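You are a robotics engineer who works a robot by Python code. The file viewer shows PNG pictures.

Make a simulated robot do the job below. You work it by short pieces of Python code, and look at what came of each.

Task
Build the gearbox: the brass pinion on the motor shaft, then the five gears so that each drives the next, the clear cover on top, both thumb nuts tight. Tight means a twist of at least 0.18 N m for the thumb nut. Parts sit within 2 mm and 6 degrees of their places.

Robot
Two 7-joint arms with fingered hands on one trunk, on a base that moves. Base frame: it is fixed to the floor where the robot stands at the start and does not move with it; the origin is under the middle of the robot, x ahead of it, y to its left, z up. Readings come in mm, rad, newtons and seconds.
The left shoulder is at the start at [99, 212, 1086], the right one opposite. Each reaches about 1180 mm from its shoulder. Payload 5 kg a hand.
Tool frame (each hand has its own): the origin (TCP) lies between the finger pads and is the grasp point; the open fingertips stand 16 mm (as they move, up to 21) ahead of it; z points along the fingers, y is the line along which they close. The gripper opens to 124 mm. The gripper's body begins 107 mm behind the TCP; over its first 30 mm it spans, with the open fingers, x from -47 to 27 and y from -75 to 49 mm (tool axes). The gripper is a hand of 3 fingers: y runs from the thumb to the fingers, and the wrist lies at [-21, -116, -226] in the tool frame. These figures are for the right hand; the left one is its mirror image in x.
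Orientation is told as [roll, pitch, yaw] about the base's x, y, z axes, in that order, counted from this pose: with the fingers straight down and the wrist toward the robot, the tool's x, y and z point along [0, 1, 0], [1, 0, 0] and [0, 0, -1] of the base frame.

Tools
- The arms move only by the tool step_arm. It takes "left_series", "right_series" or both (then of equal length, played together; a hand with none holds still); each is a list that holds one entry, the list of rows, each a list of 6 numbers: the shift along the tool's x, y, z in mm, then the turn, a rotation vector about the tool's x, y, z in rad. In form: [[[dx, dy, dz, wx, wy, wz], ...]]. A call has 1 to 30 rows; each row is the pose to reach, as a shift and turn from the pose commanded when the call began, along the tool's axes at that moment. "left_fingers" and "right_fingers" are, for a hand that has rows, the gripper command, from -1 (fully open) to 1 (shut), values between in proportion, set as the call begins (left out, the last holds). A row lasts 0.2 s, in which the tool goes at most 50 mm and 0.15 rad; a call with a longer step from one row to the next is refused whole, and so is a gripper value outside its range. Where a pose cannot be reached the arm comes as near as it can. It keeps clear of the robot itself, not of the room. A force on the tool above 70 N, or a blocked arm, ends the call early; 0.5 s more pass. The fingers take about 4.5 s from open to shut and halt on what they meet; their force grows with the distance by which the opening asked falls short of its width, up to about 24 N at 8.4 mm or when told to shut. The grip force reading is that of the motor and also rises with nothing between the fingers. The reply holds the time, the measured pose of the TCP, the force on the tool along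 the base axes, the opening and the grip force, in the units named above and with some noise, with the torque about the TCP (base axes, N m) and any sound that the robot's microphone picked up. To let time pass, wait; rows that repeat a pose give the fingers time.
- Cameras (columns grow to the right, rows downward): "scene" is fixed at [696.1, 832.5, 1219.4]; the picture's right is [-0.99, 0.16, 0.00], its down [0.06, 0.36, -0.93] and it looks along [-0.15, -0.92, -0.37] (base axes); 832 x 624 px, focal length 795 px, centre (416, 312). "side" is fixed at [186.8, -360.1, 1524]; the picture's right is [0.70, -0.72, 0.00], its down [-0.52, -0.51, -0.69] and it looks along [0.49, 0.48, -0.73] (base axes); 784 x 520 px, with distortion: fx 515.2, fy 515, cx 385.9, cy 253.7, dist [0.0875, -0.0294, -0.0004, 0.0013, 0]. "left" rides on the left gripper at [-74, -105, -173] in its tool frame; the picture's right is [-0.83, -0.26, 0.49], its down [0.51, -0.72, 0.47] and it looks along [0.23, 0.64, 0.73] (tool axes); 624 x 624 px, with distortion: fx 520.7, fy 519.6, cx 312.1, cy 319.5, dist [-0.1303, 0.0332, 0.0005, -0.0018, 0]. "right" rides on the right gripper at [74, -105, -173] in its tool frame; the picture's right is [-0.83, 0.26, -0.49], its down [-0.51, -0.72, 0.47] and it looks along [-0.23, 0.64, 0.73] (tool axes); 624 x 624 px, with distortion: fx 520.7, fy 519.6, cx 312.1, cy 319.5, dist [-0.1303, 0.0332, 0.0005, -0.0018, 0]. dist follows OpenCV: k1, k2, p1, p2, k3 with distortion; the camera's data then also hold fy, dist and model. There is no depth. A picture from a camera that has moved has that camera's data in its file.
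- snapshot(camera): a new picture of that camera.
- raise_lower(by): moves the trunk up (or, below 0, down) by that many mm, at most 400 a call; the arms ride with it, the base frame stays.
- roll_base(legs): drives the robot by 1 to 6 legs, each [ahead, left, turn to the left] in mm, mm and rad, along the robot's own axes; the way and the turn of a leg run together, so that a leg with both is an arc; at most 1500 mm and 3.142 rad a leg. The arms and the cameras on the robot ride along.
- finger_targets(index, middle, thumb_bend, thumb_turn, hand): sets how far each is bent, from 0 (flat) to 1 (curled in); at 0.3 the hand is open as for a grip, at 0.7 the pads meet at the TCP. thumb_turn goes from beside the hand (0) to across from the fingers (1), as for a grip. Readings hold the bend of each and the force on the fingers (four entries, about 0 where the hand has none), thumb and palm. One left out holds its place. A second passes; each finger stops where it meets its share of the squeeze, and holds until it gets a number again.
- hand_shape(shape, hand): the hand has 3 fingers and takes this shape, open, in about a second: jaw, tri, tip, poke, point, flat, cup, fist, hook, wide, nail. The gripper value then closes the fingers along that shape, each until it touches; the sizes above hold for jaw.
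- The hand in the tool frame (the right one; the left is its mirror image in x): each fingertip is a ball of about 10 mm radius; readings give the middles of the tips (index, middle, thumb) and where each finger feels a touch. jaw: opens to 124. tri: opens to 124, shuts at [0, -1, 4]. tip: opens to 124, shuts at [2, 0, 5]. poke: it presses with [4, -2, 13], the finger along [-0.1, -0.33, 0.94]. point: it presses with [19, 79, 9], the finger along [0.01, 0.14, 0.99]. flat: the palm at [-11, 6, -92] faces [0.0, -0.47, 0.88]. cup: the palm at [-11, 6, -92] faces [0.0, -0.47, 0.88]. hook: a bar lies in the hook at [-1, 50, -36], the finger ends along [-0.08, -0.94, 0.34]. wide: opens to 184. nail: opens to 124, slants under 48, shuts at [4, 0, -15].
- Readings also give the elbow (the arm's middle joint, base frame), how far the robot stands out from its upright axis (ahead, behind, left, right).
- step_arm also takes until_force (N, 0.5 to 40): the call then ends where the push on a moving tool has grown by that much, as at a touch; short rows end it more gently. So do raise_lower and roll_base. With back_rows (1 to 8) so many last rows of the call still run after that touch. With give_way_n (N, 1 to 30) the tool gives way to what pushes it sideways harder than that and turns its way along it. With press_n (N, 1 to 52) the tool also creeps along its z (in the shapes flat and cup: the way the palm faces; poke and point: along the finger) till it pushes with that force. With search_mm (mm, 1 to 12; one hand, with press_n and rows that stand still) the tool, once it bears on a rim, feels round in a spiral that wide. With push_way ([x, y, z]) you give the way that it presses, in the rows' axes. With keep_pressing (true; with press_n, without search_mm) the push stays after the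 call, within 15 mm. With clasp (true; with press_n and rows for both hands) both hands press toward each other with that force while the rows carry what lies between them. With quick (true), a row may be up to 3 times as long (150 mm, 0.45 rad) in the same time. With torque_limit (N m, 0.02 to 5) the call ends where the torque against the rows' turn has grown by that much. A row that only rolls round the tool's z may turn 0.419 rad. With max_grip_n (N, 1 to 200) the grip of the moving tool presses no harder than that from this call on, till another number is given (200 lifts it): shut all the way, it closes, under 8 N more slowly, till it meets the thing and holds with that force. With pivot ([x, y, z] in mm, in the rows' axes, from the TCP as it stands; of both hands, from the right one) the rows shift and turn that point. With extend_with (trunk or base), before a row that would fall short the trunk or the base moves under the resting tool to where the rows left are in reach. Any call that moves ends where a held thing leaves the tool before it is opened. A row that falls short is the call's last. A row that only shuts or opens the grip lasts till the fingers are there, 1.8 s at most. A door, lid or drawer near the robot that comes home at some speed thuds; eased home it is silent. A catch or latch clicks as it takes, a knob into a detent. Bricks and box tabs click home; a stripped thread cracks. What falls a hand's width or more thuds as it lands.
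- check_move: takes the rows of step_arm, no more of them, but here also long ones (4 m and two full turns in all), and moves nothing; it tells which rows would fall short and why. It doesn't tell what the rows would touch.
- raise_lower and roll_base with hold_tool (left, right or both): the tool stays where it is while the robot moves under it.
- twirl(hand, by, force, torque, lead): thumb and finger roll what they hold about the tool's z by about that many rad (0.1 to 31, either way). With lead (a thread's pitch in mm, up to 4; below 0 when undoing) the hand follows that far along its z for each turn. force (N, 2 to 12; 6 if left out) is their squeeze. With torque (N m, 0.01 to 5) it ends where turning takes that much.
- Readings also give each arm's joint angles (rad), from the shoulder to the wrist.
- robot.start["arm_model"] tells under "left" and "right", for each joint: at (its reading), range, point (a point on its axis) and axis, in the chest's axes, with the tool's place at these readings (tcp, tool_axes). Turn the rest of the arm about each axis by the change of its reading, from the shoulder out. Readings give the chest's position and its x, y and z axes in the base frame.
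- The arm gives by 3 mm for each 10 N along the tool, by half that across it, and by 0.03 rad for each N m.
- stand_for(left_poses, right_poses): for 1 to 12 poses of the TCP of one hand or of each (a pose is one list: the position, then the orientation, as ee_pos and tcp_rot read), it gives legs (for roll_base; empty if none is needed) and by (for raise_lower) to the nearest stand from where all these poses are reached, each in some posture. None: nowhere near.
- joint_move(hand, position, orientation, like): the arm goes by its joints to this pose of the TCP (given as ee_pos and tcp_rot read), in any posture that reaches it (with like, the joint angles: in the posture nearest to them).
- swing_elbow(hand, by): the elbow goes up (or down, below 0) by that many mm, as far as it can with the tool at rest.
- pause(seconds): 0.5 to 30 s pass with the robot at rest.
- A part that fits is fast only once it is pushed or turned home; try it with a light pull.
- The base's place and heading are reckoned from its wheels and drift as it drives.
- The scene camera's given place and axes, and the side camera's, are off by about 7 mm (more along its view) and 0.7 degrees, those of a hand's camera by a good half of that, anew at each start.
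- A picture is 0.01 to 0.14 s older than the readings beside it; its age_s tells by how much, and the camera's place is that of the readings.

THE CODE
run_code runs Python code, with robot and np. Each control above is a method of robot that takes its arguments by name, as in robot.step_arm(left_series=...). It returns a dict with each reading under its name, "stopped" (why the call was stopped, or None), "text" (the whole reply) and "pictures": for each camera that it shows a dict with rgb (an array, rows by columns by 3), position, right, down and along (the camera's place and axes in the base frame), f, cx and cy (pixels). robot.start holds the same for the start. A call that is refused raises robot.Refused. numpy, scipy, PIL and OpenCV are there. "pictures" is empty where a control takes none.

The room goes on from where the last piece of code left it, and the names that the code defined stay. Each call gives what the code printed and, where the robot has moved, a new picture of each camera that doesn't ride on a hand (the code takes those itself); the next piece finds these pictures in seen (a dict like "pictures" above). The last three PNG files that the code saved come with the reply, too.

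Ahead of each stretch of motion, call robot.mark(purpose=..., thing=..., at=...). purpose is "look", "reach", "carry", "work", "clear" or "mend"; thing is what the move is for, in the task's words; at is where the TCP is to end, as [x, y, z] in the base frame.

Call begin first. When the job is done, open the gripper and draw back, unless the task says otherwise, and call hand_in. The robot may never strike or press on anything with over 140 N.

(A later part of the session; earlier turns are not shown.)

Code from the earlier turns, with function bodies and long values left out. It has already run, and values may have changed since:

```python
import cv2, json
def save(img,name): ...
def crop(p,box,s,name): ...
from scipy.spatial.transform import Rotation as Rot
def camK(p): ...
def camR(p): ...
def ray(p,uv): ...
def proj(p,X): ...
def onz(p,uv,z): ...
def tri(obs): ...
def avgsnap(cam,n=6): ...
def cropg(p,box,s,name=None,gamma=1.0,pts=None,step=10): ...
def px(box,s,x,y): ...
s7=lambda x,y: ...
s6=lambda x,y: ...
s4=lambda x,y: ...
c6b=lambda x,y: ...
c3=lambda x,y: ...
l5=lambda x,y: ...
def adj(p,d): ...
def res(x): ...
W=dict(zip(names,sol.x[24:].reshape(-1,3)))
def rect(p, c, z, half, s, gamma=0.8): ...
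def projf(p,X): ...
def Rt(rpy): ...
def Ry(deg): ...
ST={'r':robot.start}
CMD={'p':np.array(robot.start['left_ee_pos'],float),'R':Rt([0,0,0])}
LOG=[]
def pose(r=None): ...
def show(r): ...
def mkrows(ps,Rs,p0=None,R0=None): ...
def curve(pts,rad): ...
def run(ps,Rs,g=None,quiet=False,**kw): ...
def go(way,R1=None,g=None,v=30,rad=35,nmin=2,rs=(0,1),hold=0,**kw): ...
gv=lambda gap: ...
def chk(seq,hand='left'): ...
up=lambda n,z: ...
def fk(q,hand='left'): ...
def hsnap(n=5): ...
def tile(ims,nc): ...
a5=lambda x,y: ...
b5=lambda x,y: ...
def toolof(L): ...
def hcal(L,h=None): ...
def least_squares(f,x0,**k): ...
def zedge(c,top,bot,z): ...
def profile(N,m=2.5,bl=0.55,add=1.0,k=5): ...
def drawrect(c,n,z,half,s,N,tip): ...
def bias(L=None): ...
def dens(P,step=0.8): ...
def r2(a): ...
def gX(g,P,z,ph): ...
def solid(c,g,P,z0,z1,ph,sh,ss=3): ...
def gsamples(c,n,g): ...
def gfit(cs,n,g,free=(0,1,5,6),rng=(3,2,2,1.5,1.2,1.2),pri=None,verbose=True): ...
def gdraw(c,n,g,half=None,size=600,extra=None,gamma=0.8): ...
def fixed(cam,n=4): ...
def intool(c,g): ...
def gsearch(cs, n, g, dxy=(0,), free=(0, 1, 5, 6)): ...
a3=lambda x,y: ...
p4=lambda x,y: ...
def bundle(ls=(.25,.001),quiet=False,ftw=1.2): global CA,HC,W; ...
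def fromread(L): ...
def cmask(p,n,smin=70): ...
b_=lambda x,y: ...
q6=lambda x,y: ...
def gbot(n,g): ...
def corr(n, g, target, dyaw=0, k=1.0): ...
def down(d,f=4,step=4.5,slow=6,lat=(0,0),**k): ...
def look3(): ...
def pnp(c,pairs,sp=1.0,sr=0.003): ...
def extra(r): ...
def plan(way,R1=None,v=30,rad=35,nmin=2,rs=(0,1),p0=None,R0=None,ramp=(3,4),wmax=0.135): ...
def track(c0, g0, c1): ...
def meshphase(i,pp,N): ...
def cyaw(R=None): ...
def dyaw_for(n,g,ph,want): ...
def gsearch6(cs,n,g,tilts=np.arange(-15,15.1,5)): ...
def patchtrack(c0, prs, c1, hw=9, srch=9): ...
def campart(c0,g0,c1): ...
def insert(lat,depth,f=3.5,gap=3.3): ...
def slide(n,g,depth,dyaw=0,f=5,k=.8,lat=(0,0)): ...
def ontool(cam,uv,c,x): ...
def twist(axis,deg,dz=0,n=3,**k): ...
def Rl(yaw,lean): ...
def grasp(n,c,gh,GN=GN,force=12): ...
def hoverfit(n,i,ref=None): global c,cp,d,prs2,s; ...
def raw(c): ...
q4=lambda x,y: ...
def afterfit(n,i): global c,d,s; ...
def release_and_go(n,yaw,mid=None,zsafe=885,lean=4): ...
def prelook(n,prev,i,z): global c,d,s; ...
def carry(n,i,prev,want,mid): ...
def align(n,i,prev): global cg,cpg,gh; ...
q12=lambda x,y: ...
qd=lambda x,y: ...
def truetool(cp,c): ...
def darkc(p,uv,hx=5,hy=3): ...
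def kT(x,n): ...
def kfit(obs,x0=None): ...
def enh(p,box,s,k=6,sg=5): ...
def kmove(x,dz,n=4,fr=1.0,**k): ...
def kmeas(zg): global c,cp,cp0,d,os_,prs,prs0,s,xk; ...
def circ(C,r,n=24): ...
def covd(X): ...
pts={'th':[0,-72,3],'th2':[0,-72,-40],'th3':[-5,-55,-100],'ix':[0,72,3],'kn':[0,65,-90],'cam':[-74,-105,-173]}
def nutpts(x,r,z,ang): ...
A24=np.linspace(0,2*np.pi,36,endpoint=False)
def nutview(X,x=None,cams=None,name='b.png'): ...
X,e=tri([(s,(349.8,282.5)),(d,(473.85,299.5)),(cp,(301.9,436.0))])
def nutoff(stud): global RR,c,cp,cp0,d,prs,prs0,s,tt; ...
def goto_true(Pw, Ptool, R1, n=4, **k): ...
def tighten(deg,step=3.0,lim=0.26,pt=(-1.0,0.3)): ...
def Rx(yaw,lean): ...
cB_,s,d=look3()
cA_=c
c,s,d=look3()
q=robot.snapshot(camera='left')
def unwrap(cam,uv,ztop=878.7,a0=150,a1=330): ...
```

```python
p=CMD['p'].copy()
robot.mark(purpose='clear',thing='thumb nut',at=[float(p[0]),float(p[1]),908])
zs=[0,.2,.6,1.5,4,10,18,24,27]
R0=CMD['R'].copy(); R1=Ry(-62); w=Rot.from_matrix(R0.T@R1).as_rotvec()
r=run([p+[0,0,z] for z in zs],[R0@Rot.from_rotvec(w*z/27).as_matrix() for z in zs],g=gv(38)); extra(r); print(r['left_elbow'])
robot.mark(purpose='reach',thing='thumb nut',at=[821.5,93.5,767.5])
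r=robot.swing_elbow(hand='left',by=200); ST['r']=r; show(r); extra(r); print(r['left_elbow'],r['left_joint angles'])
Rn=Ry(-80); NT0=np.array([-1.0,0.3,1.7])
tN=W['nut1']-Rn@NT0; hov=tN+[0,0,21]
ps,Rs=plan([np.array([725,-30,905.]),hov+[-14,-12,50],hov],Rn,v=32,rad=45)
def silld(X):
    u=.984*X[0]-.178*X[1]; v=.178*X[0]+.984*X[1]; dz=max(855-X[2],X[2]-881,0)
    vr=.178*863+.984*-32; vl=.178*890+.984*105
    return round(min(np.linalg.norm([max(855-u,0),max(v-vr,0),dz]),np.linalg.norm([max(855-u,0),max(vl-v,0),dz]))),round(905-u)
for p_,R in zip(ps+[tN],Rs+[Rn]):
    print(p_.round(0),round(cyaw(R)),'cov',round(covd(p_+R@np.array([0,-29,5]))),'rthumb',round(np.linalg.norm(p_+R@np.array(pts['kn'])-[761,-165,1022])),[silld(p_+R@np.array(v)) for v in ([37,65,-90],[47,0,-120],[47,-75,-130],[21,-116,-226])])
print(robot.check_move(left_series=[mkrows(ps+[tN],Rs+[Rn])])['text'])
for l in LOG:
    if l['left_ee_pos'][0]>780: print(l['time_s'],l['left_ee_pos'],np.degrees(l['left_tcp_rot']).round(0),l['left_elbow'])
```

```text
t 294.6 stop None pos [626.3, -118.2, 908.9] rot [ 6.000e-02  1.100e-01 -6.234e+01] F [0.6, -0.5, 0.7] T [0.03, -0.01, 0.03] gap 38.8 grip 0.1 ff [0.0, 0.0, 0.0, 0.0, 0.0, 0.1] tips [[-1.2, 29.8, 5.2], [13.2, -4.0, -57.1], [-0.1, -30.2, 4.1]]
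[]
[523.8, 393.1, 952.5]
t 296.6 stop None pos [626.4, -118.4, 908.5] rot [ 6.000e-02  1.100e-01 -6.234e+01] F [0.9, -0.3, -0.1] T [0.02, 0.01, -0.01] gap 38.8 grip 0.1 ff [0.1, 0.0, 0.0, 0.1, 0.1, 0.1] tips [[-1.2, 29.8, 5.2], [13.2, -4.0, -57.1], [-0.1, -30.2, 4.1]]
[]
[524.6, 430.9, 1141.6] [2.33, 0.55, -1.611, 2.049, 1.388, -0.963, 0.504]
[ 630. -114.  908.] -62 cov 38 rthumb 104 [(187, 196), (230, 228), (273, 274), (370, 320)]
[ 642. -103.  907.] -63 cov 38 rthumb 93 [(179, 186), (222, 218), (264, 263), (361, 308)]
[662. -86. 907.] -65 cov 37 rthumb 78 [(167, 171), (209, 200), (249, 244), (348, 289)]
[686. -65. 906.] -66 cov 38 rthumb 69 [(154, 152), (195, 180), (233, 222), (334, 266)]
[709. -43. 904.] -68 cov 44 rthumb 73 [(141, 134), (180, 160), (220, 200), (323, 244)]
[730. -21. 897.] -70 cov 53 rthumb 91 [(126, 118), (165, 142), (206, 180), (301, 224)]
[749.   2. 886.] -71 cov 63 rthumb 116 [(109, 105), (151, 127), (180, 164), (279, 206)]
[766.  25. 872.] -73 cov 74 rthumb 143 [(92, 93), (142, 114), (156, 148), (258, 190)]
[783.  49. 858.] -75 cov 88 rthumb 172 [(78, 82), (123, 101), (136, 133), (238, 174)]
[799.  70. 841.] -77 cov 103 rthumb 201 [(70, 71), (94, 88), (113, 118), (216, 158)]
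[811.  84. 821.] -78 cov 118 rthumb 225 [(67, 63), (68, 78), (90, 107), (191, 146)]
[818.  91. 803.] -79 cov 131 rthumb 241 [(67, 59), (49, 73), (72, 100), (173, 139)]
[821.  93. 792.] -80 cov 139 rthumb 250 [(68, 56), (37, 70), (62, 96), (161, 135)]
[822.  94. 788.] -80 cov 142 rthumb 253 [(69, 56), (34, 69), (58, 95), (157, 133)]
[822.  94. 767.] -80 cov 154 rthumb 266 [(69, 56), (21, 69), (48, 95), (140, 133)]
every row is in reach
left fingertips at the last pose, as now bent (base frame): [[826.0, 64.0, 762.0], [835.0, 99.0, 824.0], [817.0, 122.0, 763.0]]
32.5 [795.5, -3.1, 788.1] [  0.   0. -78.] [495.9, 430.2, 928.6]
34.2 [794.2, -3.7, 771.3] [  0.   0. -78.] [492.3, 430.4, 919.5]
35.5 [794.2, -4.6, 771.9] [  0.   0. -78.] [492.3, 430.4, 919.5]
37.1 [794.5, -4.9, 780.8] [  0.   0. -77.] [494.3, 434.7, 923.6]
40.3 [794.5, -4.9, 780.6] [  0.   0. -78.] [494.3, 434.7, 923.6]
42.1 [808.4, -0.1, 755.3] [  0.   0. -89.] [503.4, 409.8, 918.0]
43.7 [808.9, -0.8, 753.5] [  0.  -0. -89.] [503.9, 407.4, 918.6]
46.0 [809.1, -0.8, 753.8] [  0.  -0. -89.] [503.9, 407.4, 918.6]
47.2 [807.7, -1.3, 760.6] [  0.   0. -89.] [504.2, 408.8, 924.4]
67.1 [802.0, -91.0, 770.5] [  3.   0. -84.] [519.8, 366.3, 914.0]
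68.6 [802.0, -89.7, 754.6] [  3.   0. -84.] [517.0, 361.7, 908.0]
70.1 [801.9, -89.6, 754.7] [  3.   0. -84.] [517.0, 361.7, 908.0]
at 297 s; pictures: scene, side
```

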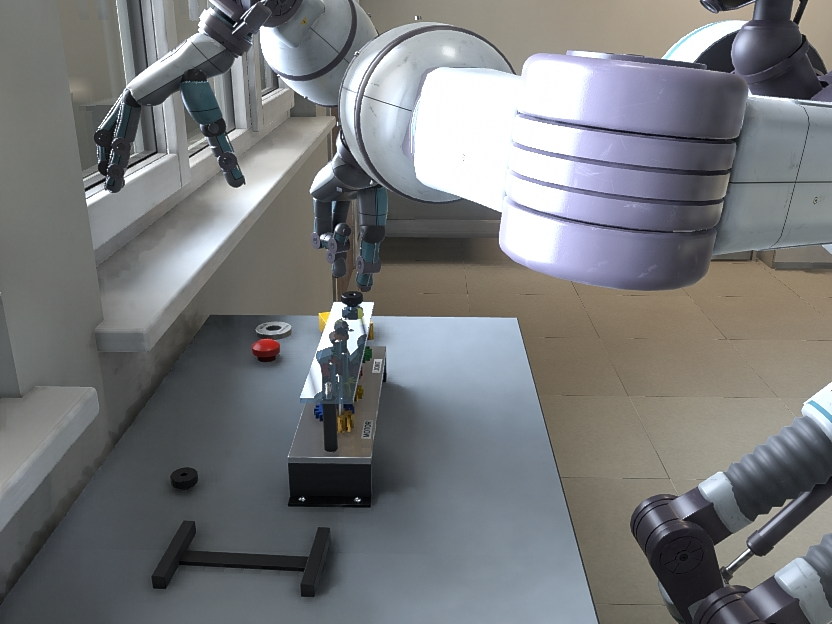

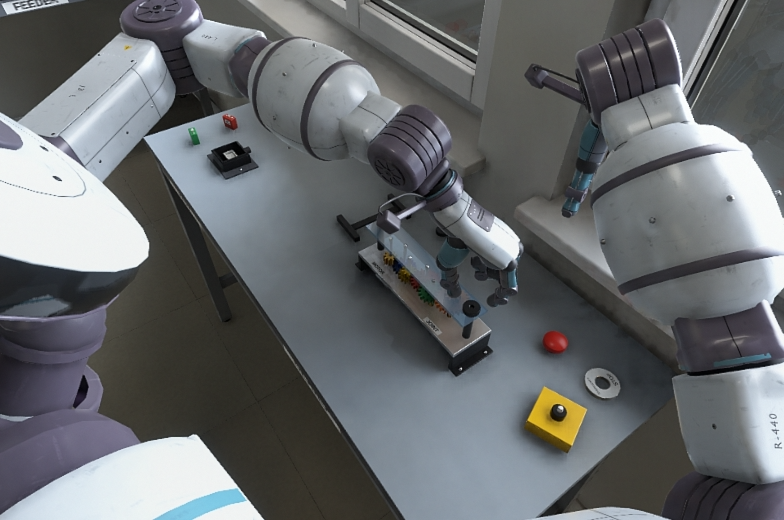

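```python
r=run(ps,Rs); extra(r); print(r['left_elbow'])
c,s,d=look3()
save(c['rgb'],'a.png')
t,R=c['t'],c['Rt']; tips=np.array(r['left_fingertips']); TW=t+tips@R.T; print(TW)
ims=[]
for cam,h,k in [(c,75,4),(s,50,6),(d,37,8)]:
    u,v=np.round(projf(cam,W['nut1']+[0,0,8])[0]).astype(int)
    ims.append(cropg(cam,(u-h,v-h,u+h,v+h),k,gamma=.6,pts=np.r_[projf(cam,circ(W['nut1'],13)),projf(cam,W['nut1']),projf(cam,TW)]))
save(tile(ims,3),'b.png')
```

```text
t 299.8 stop None pos [822.7, 92.4, 788.5] rot [-2.900e-01  6.000e-02 -8.016e+01] F [-0.8, -0.3, -0.8] T [-0.01, -0.02, 0.0] gap 38.8 grip 0.1 ff [0.0, 0.1, 0.1, 0.0, 0.0, 0.0] tips [[-1.2, 29.8, 5.2], [13.2, -4.0, -57.1], [-0.1, -30.2, 4.1]]
[]
[484.3, 492.0, 1034.7]
[[826.80365133  63.98739737 783.39337964]
 [835.19172857  99.74373023 845.70080151]
 [817.52607404 123.2754631  784.52113006]]
at 300 s; pictures: scene, side, a.png, b.png
```

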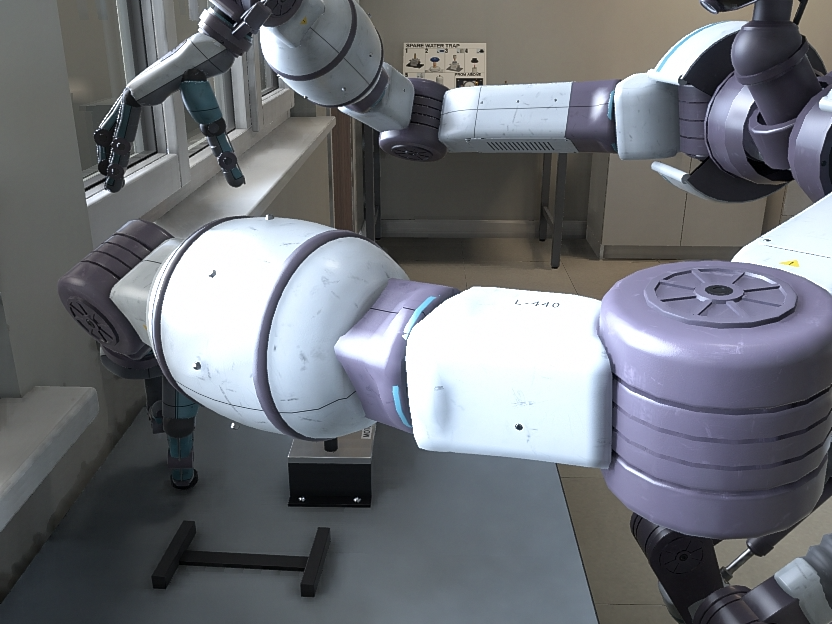

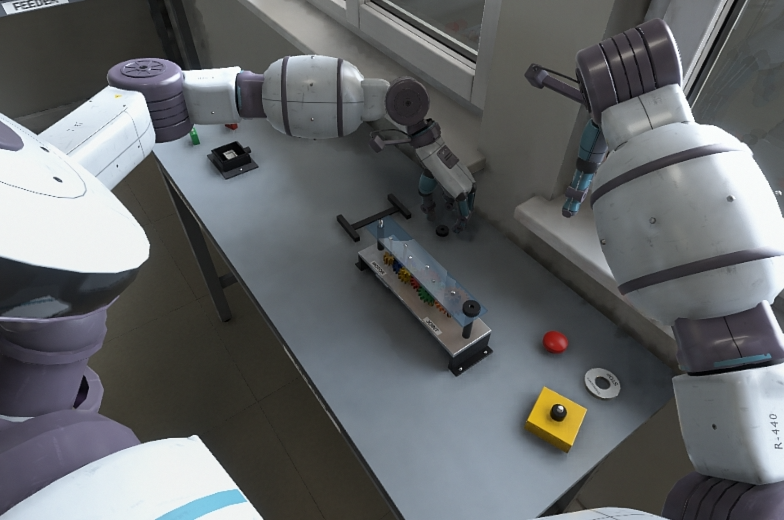

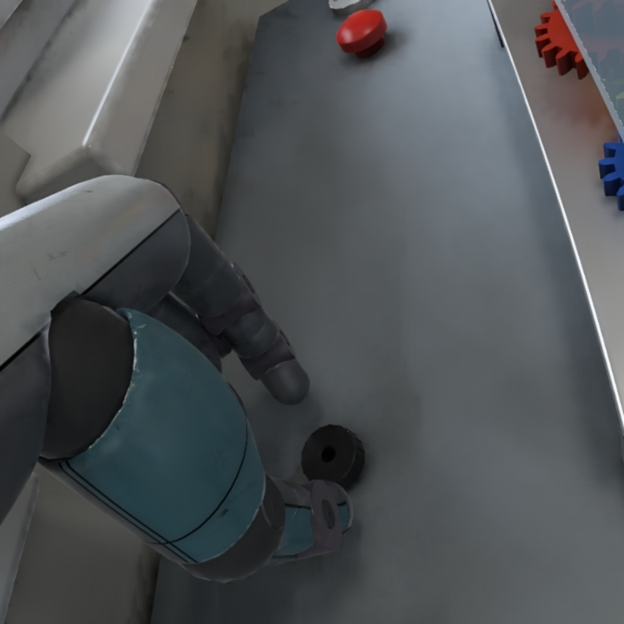

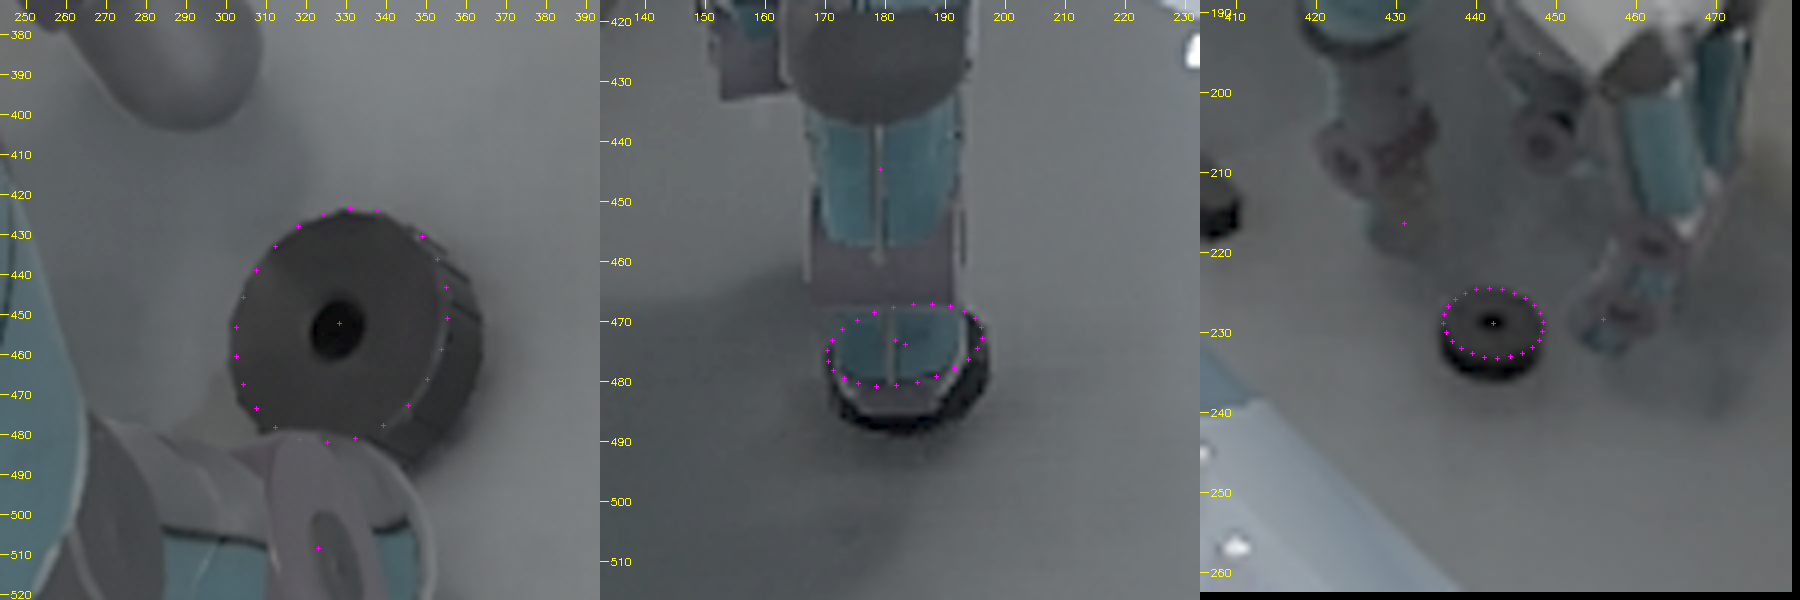

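```python
X=onz(c,(327.6,453.6),765.6); print(X,R.T@(X-t))
dl=X-(t+R@np.array([-1.1,0.2,2.0])); print(dl)
r=down(-dl[2],f=3,lat=dl[:2]*.8); extra(r)
c0=c; c,s,d=look3(); pr=patchtrack(c0,[(X,(327.6,453.6))],c,hw=12,srch=10)
X2=onz(c,pr[0][1],765.6); q=c['Rt'].T@(X2-c['t']); print(pr[0][1],q)
e=q[:2]-[-1.1,.2]
if np.abs(e).max()<1.6:
    p=CMD['p']+CMD['R']@np.r_[e*.5,0]
    r=run([p]*5,[CMD['R']]*5,g=1,max_grip_n=9); extra(r); print(r.get('left_touch'))
c0=c; c,s,d=look3()
ims=[]
for cam in [c0,c]:
    pr=patchtrack(c0,[(X2,projf(c0,X2)[0])],cam,hw=11,srch=10); Xn=onz(cam,pr[0][1],765.6); print(pr[0][1],cam['Rt'].T@(Xn-cam['t']))
    x=np.r_[Xn,0,0]; u,v=np.round(projf(cam,Xn)[0]).astype(int)
    ims.append(cropg(cam,(u-36,v-40,u+48,v+44),10,gamma=.45,pts=np.r_[projf(cam,nutpts(x,13,0,A24)),projf(cam,nutpts(x,13,-9,A24)),projf(cam,nutpts(x,4,0,A24[::3]))]))
save(tile(ims,2),'a.png')
```

```text
[821.49443186  94.42330532 765.6       ] [-1.16268909 -1.08706759 23.00798492]
[ -0.29803922   1.26454218 -21.00733227]
t 301.7 stop None pos [821.7, 94.7, 767.5] rot [-2.900e-01  6.000e-02 -8.016e+01] F [0.7, 0.2, 0.0] T [0.03, -0.01, -0.02] gap 38.8 grip 0.1 ff [0.1, 0.0, 0.0, 0.0, 0.0, 0.0] tips [[-1.2, 29.8, 5.2], [13.2, -4.0, -57.1], [-0.1, -30.2, 4.1]]
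[]
tracked []
Traceback (most recent call last):
  File "code111", line 5, in <module>
    X2=onz(c,pr[0][1],765.6); q=c['Rt'].T@(X2-c['t']); print(pr[0][1],q)
             ~~^^^
IndexError: list index out of range
at 302 s; pictures: scene, side
```

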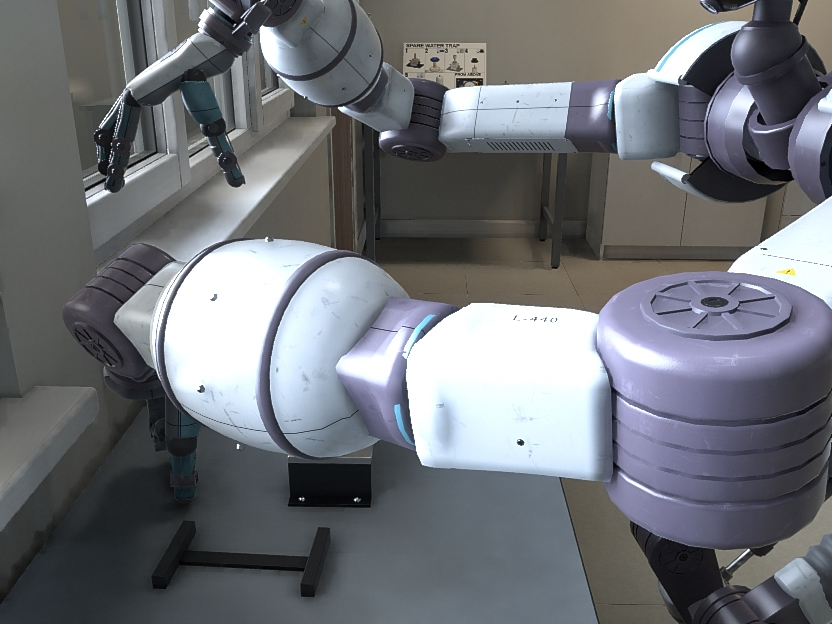

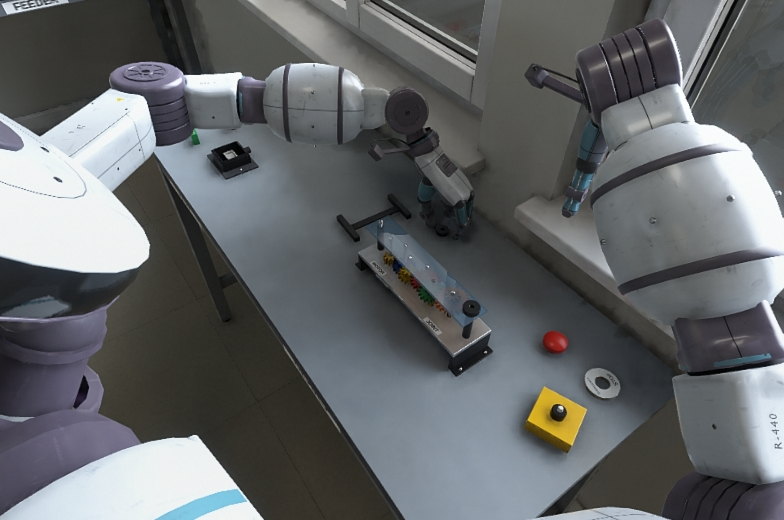

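```python
def nutzoom(cam,uv,z=765.6):
    Xn=onz(cam,uv,z); x=np.r_[Xn,0,0]; print(cam['Rt'].T@(Xn-cam['t']))
    return cropg(cam,(266,396,350,480),10,gamma=.45,pts=np.r_[projf(cam,nutpts(x,13,0,A24)),projf(cam,nutpts(x,13,-9,A24)),projf(cam,nutpts(x,4,0,A24[::3]))])
save(nutzoom(c,(302,437.5)),'a.png')
```

```text
[-1.42209759 -0.79468693  1.08332194]
at 302 s; pictures: a.png
```

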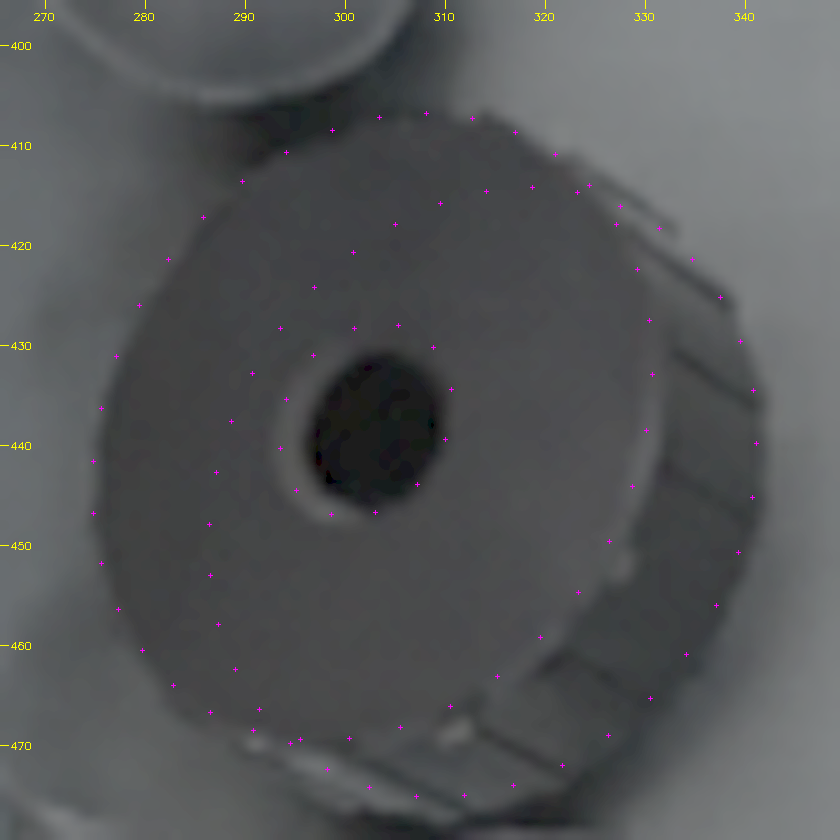

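```python
p=CMD['p'].copy()
r=run([p]*5,[CMD['R']]*5,g=1,max_grip_n=9); extra(r); print(r.get('left_touch'))
c0=c; c,s,d=look3()
save(tile([nutzoom(c0,(301.8,438.3)),nutzoom(c,(302,436))],2),'a.png')
```

```text
t 303.8 stop None pos [821.7, 94.7, 767.7] rot [-2.900e-01  6.000e-02 -8.016e+01] F [-0.8, 0.2, -1.1] T [0.02, -0.01, 0.01] gap 23.0 grip 8.5 ff [7.8, 0.1, 0.0, 0.0, 7.8, 0.0] tips [[-2.4, 20.8, 4.6], [13.2, -3.6, -69.3], [-0.2, -19.6, 3.0]]
[]
[[-2.8, 13.6, 5.0], None, [-0.8, -11.2, 3.7]]
[-1.24030791 -1.07389     1.0827471 ]
[-1.51748267 -0.06415338  1.30113979]
at 304 s; pictures: scene, side, a.png
```

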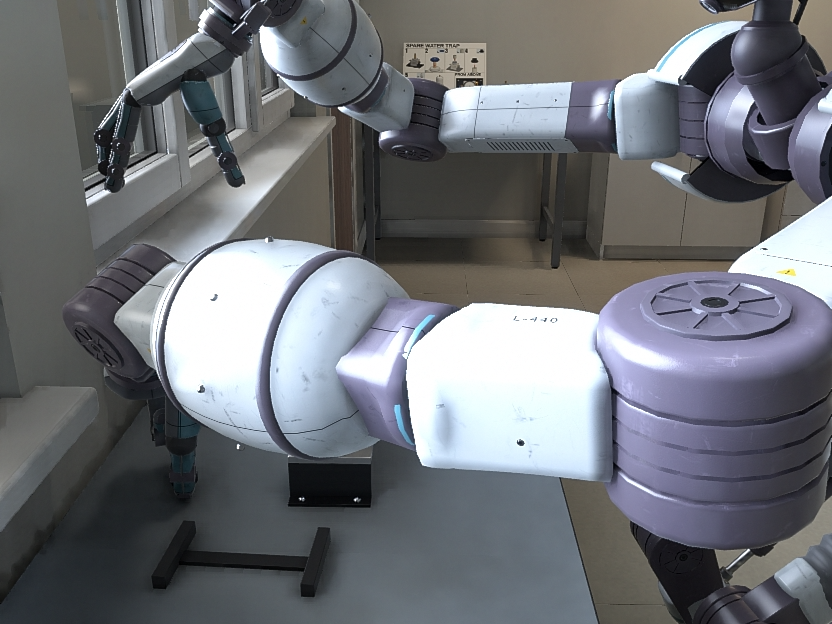

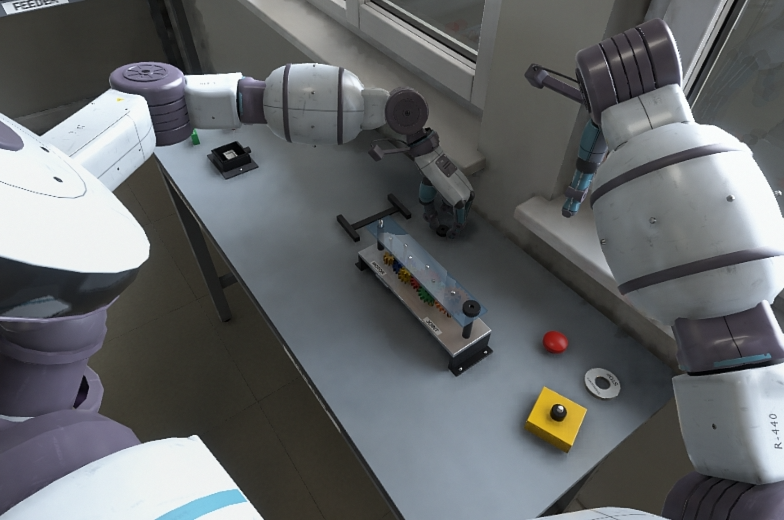

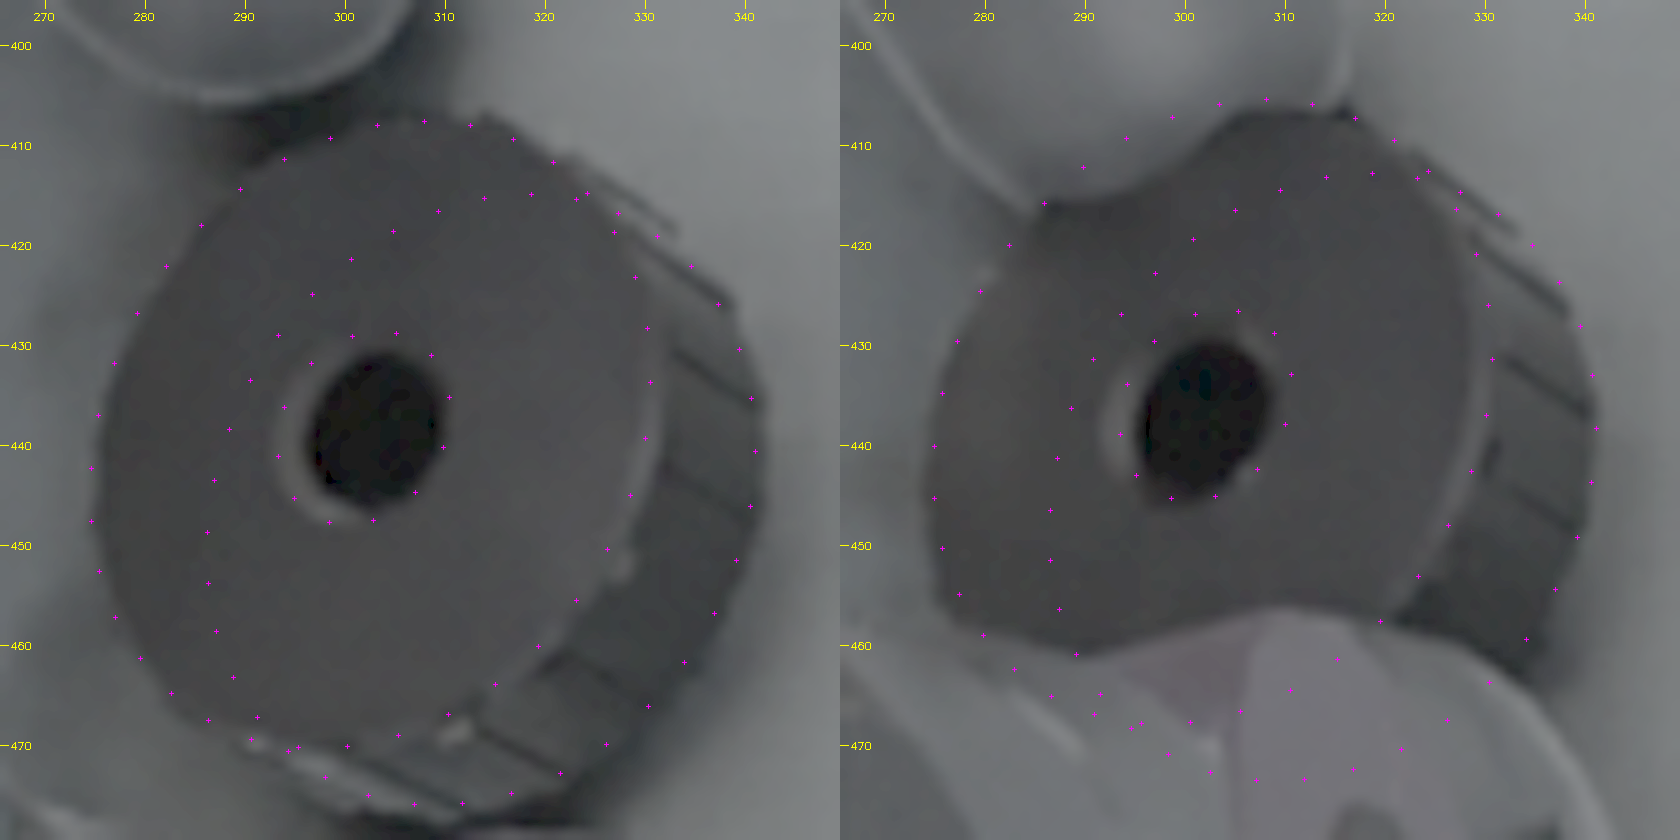

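```python
NT=np.array([-0.6,0.0,1.7])
R1=Ry(-58)
tA_=W['pA']+[0,0,14.4+4]-R1@NT
robot.mark(purpose='carry',thing='thumb nut',at=[float(v) for v in tA_-[0,0,10]])
p=CMD['p'].copy()
ps,Rs=plan([p+[0,0,35],np.array([765,108,905.]),tA_+[14,-2,16],tA_],R1,v=26,rad=35,rs=(.25,.92))
for p_,R in zip(ps,Rs):
    print(p_.round(0),round(cyaw(R)),{k:round(covd(p_+R@np.array(v))) for k,v in dict(nut=[0,0,17],th=[0,-25,15],cam=[-74,-105,-173]).items()},min(silld(p_+R@np.array(v))[0] for v in ([37,65,-90],[47,0,-120],[37,0,-40])))
r=run(ps,Rs); extra(r)
c,s,d=look3()
names=['s0','s1','s2','s3','s4','s5','j0','j1','j2','j3','ring','cB1','cB2']
cropg(c,(0,0,624,624),2,'a.png',pts=[projf(c,W[n])[0] for n in names],step=50)
nutview(W['pA']+[0,0,8])
```

```text
[822.  95. 771.] -80 {'nut': 166, 'th': 158, 'cam': 102} 22
[821.  96. 783.] -80 {'nut': 158, 'th': 150, 'cam': 112} 30
[817.  96. 803.] -80 {'nut': 144, 'th': 136, 'cam': 128} 36
[809.  98. 825.] -80 {'nut': 126, 'th': 118, 'cam': 147} 43
[797. 101. 846.] -78 {'nut': 109, 'th': 100, 'cam': 165} 55
[786. 103. 867.] -75 {'nut': 94, 'th': 83, 'cam': 182} 71
[774. 106. 886.] -71 {'nut': 81, 'th': 70, 'cam': 200} 92
[757. 109. 900.] -68 {'nut': 66, 'th': 55, 'cam': 212} 115
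[735. 113. 907.] -64 {'nut': 49, 'th': 39, 'cam': 219} 138
[713. 118. 909.] -61 {'nut': 33, 'th': 30, 'cam': 225} 161
[692. 121. 907.] -59 {'nut': 26, 'th': 29, 'cam': 229} 176
[678. 124. 902.] -58 {'nut': 21, 'th': 24, 'cam': 230} 183
[671. 125. 897.] -58 {'nut': 16, 'th': 19, 'cam': 228} 185
[669. 125. 895.] -58 {'nut': 13, 'th': 17, 'cam': 227} 185
t 307.0 stop None pos [669.7, 123.5, 897.0] rot [ -0.29   0.34 -58.5 ] F [-0.6, -0.3, -0.1] T [-0.02, 0.01, -0.01] gap 23.0 grip 8.7 ff [7.8, 0.1, 0.1, 0.1, 7.7, 0.1] tips [[-2.4, 20.8, 4.6], [12.9, -4.1, -70.2], [-0.2, -19.6, 3.0]]
[]
at 307 s; pictures: scene, side, a.png, b.png
```

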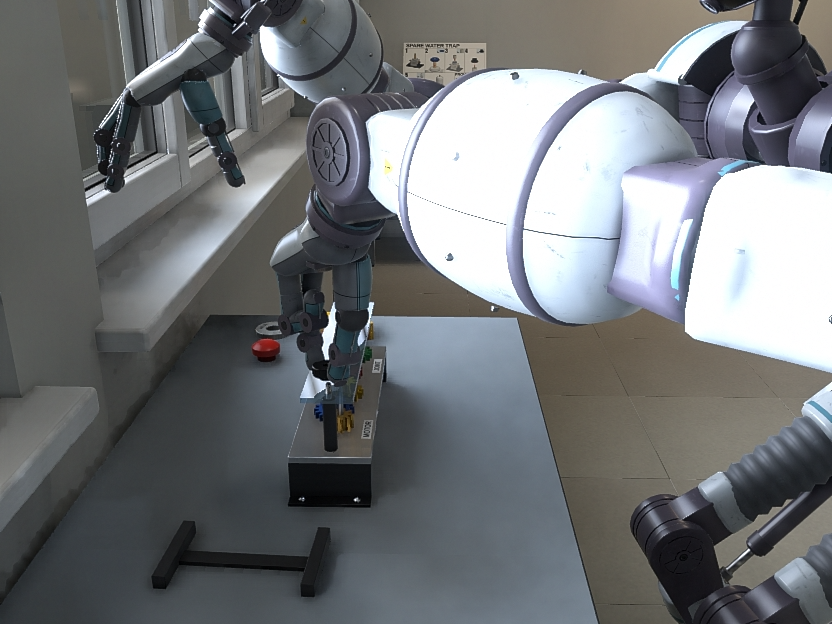

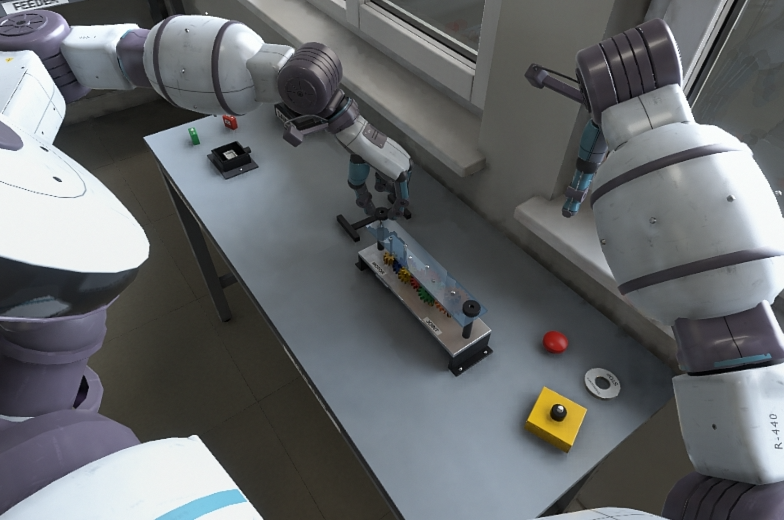

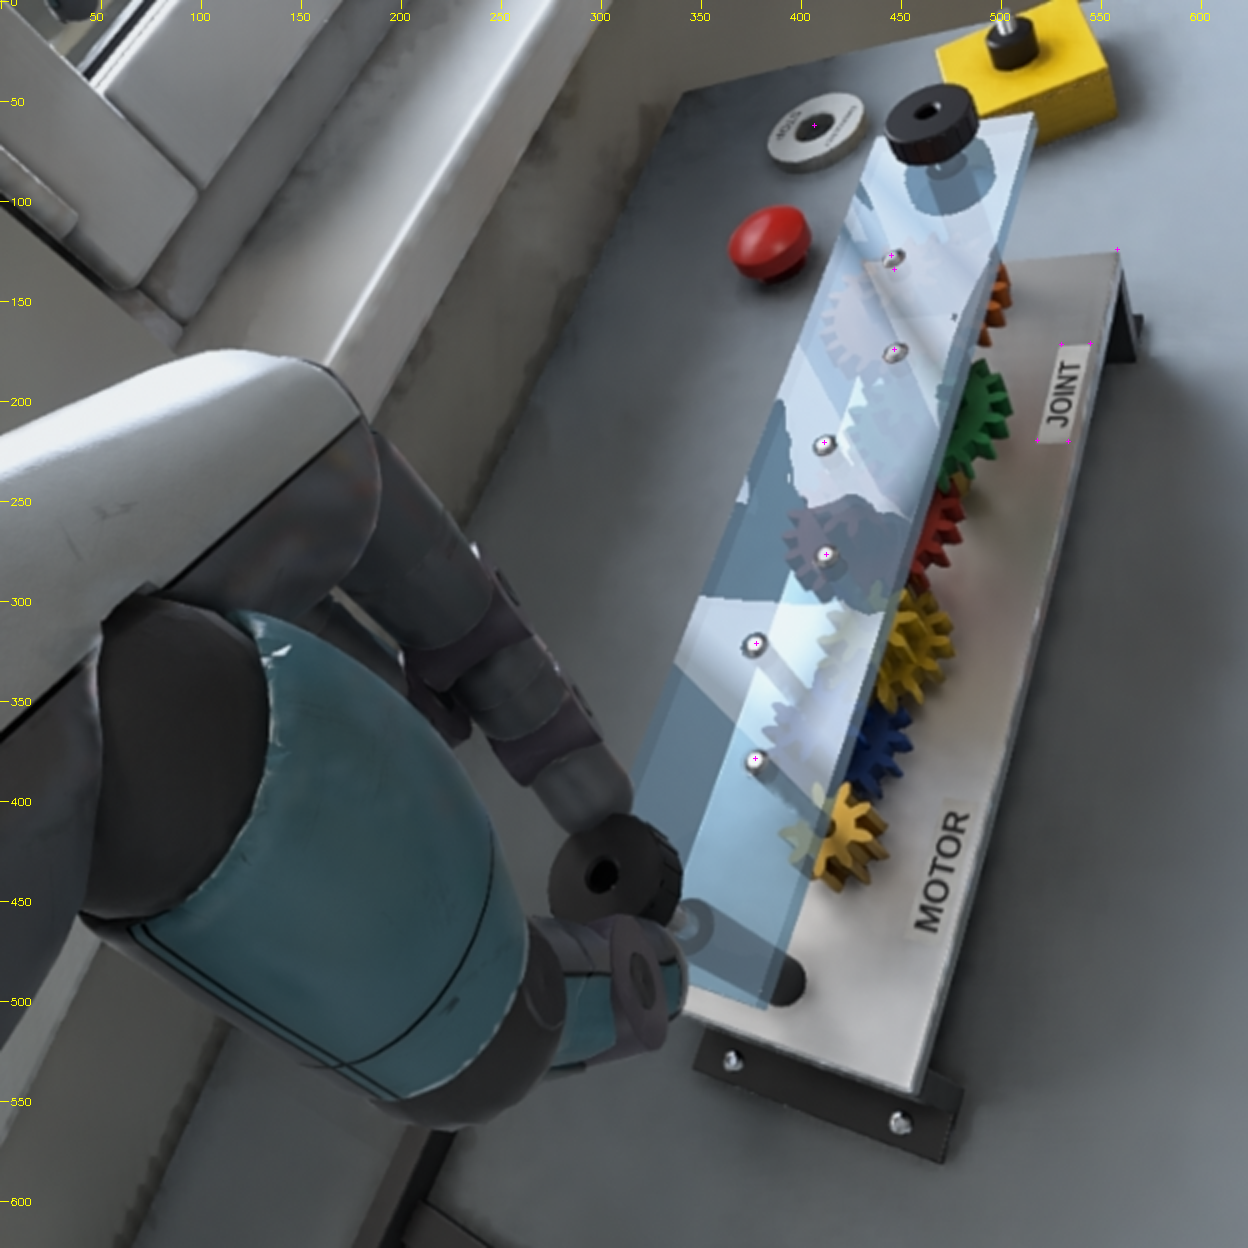

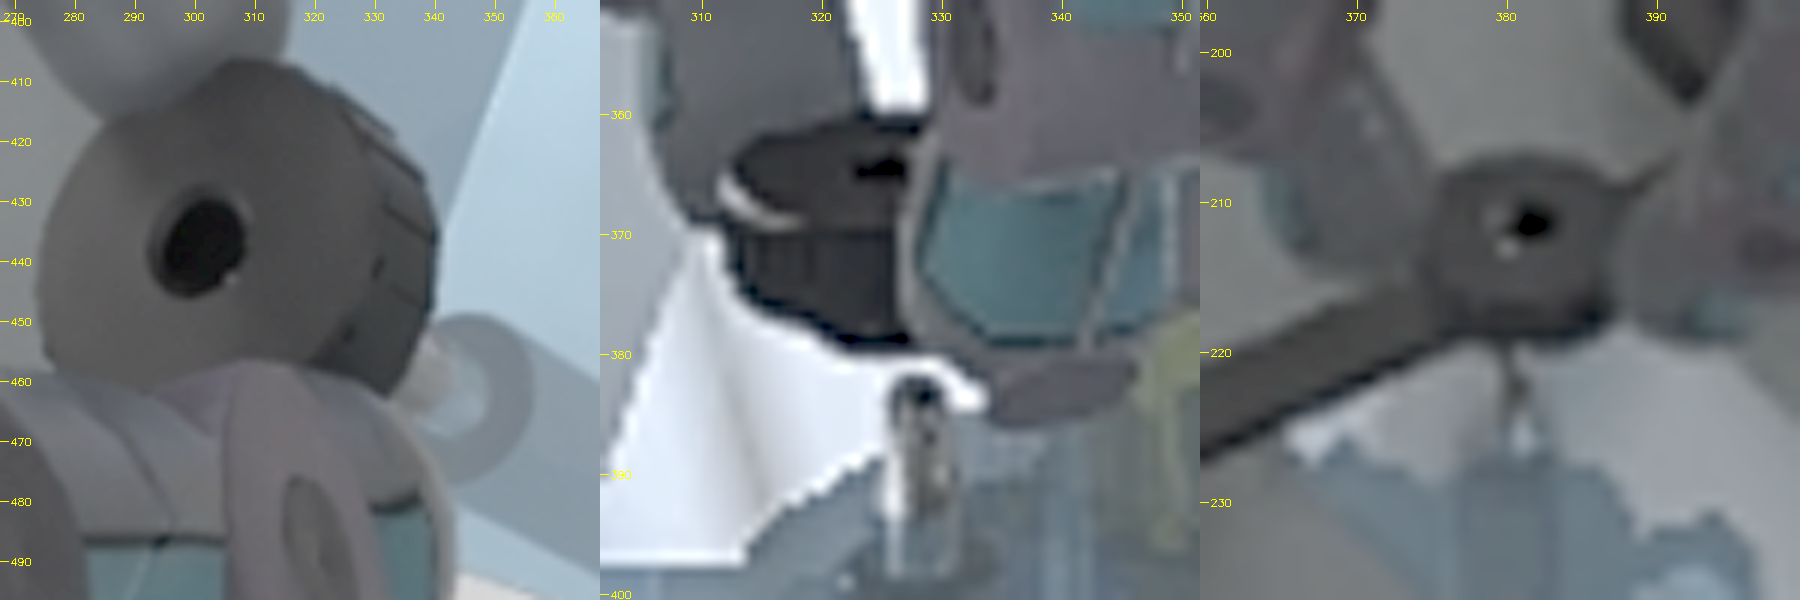

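```python
ims=[]
names=['s0','s1','s2','s3','s4','j0','j2','ring']
for n in names:
    u,v=np.round(projf(c,W[n])[0]).astype(int); ims.append(cropg(c,(u-20,v-20,u+20,v+20),10,gamma=1.2,pts=projf(c,W[n]))); print(n,projf(c,W[n])[0].round(1))
save(tile(ims,4),'a.png')
print(projf(c,np.array([W[n] for n in ['j1','j3']])))
```

```text
s0 [377.5 378.6]
s1 [377.7 321.1]
s2 [412.8 276.6]
s3 [411.9 221. ]
s4 [446.8 174.4]
j0 [530.1 171.7]
j2 [534.  220.1]
ring [406.9  62. ]
[[544.84646209 171.00898587]
 [518.24443575 219.9975253 ]]
at 307 s; pictures: a.png
```

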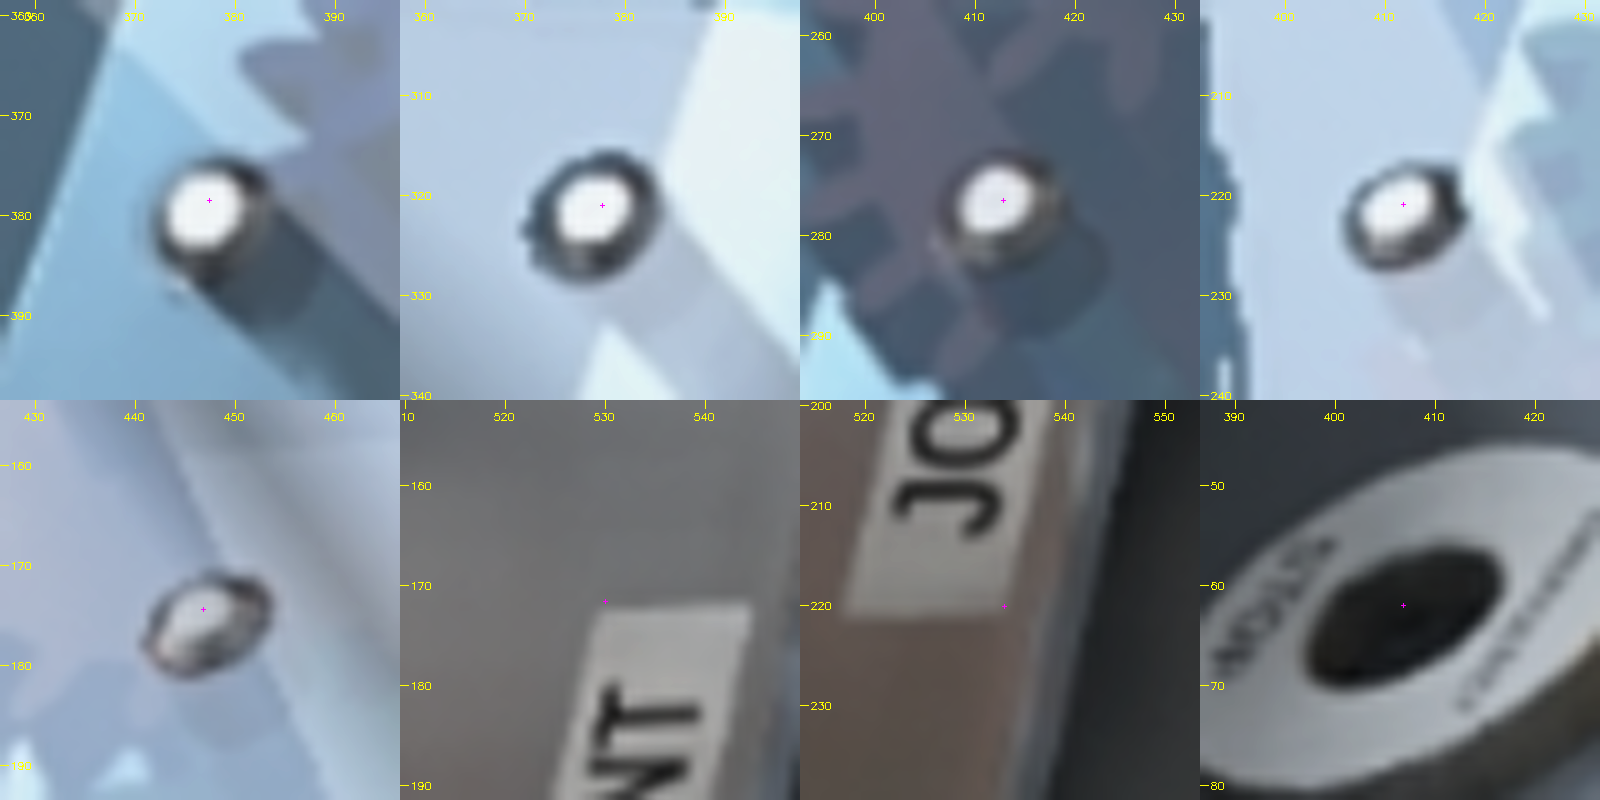

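```python
prs=[('s0',(377.0,379.4)),('s1',(376.9,321.3)),('s2',(412.1,276.4)),('s3',(411.2,221.1)),('s4',(446.3,174.8)),('j0',(529.7,172.3)),('j1',(544.7,171.6)),('j2',(533.9,221.0)),('j3',(517.7,221.0)),('ring',(406.9,63.1))]
cp=pnp(c,prs); tt,RR=truetool(cp,c); print(tt,tt+RR@NT-W['pA'],CMD['p'])
X,e=tri([(s,(325.0,364.4)),(d,(381.2,211.4)),(cp,(300.5,436.9))]); print(X,e,X-W['pA'],RR.T@(X-tt))
def ov(x,stud='pA'):
    ims=[]
    for cam,h,k in [(cp,50,6),(s,25,12),(d,20,15)]:
        u,v=np.round(projf(cam,W[stud]+[0,0,8])[0]).astype(int)
        P=np.r_[projf(cam,nutpts(x,13.1,0,A24)),projf(cam,nutpts(x,13.3,-9,A24)),projf(cam,nutpts(x,7,-14.2,A24[::2])),projf(cam,x[:3]),projf(cam,circ(W[stud]-[0,0,16.2],7)),projf(cam,W[stud])]
        ims.append(cropg(cam,(u-h,v-h,u+h,v+h),k,gamma=.55,pts=P))
    return tile(ims,3)
save(ov(np.r_[X,0,0]),'a.png')
```

```text
pnp [-0.02  0.17 -0.75] [-2.8  0.3 -0.3] [-0.3 -0.4  0.1  0.1  0.2  0.5  0.2  0.2  0.1  0.   0.1  0.1 -0.1  0.1
 -0.2 -0.2  0.2 -0.4 -0.1 -0.1]
[670.35719041 124.43362485 896.58204641] [ 1.08259989 -0.72757712 20.28559184] [669.25882886 125.16795156 894.7       ]
[670.49622546 123.94405989 894.3711227 ] [0.11207956053725318, 0.1611471611494127, 0.21686223139384175] [ 1.74622546 -0.90594011 19.7711227 ] [-0.12423063  0.50126574  2.20918258]
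at 307 s; pictures: a.png
```

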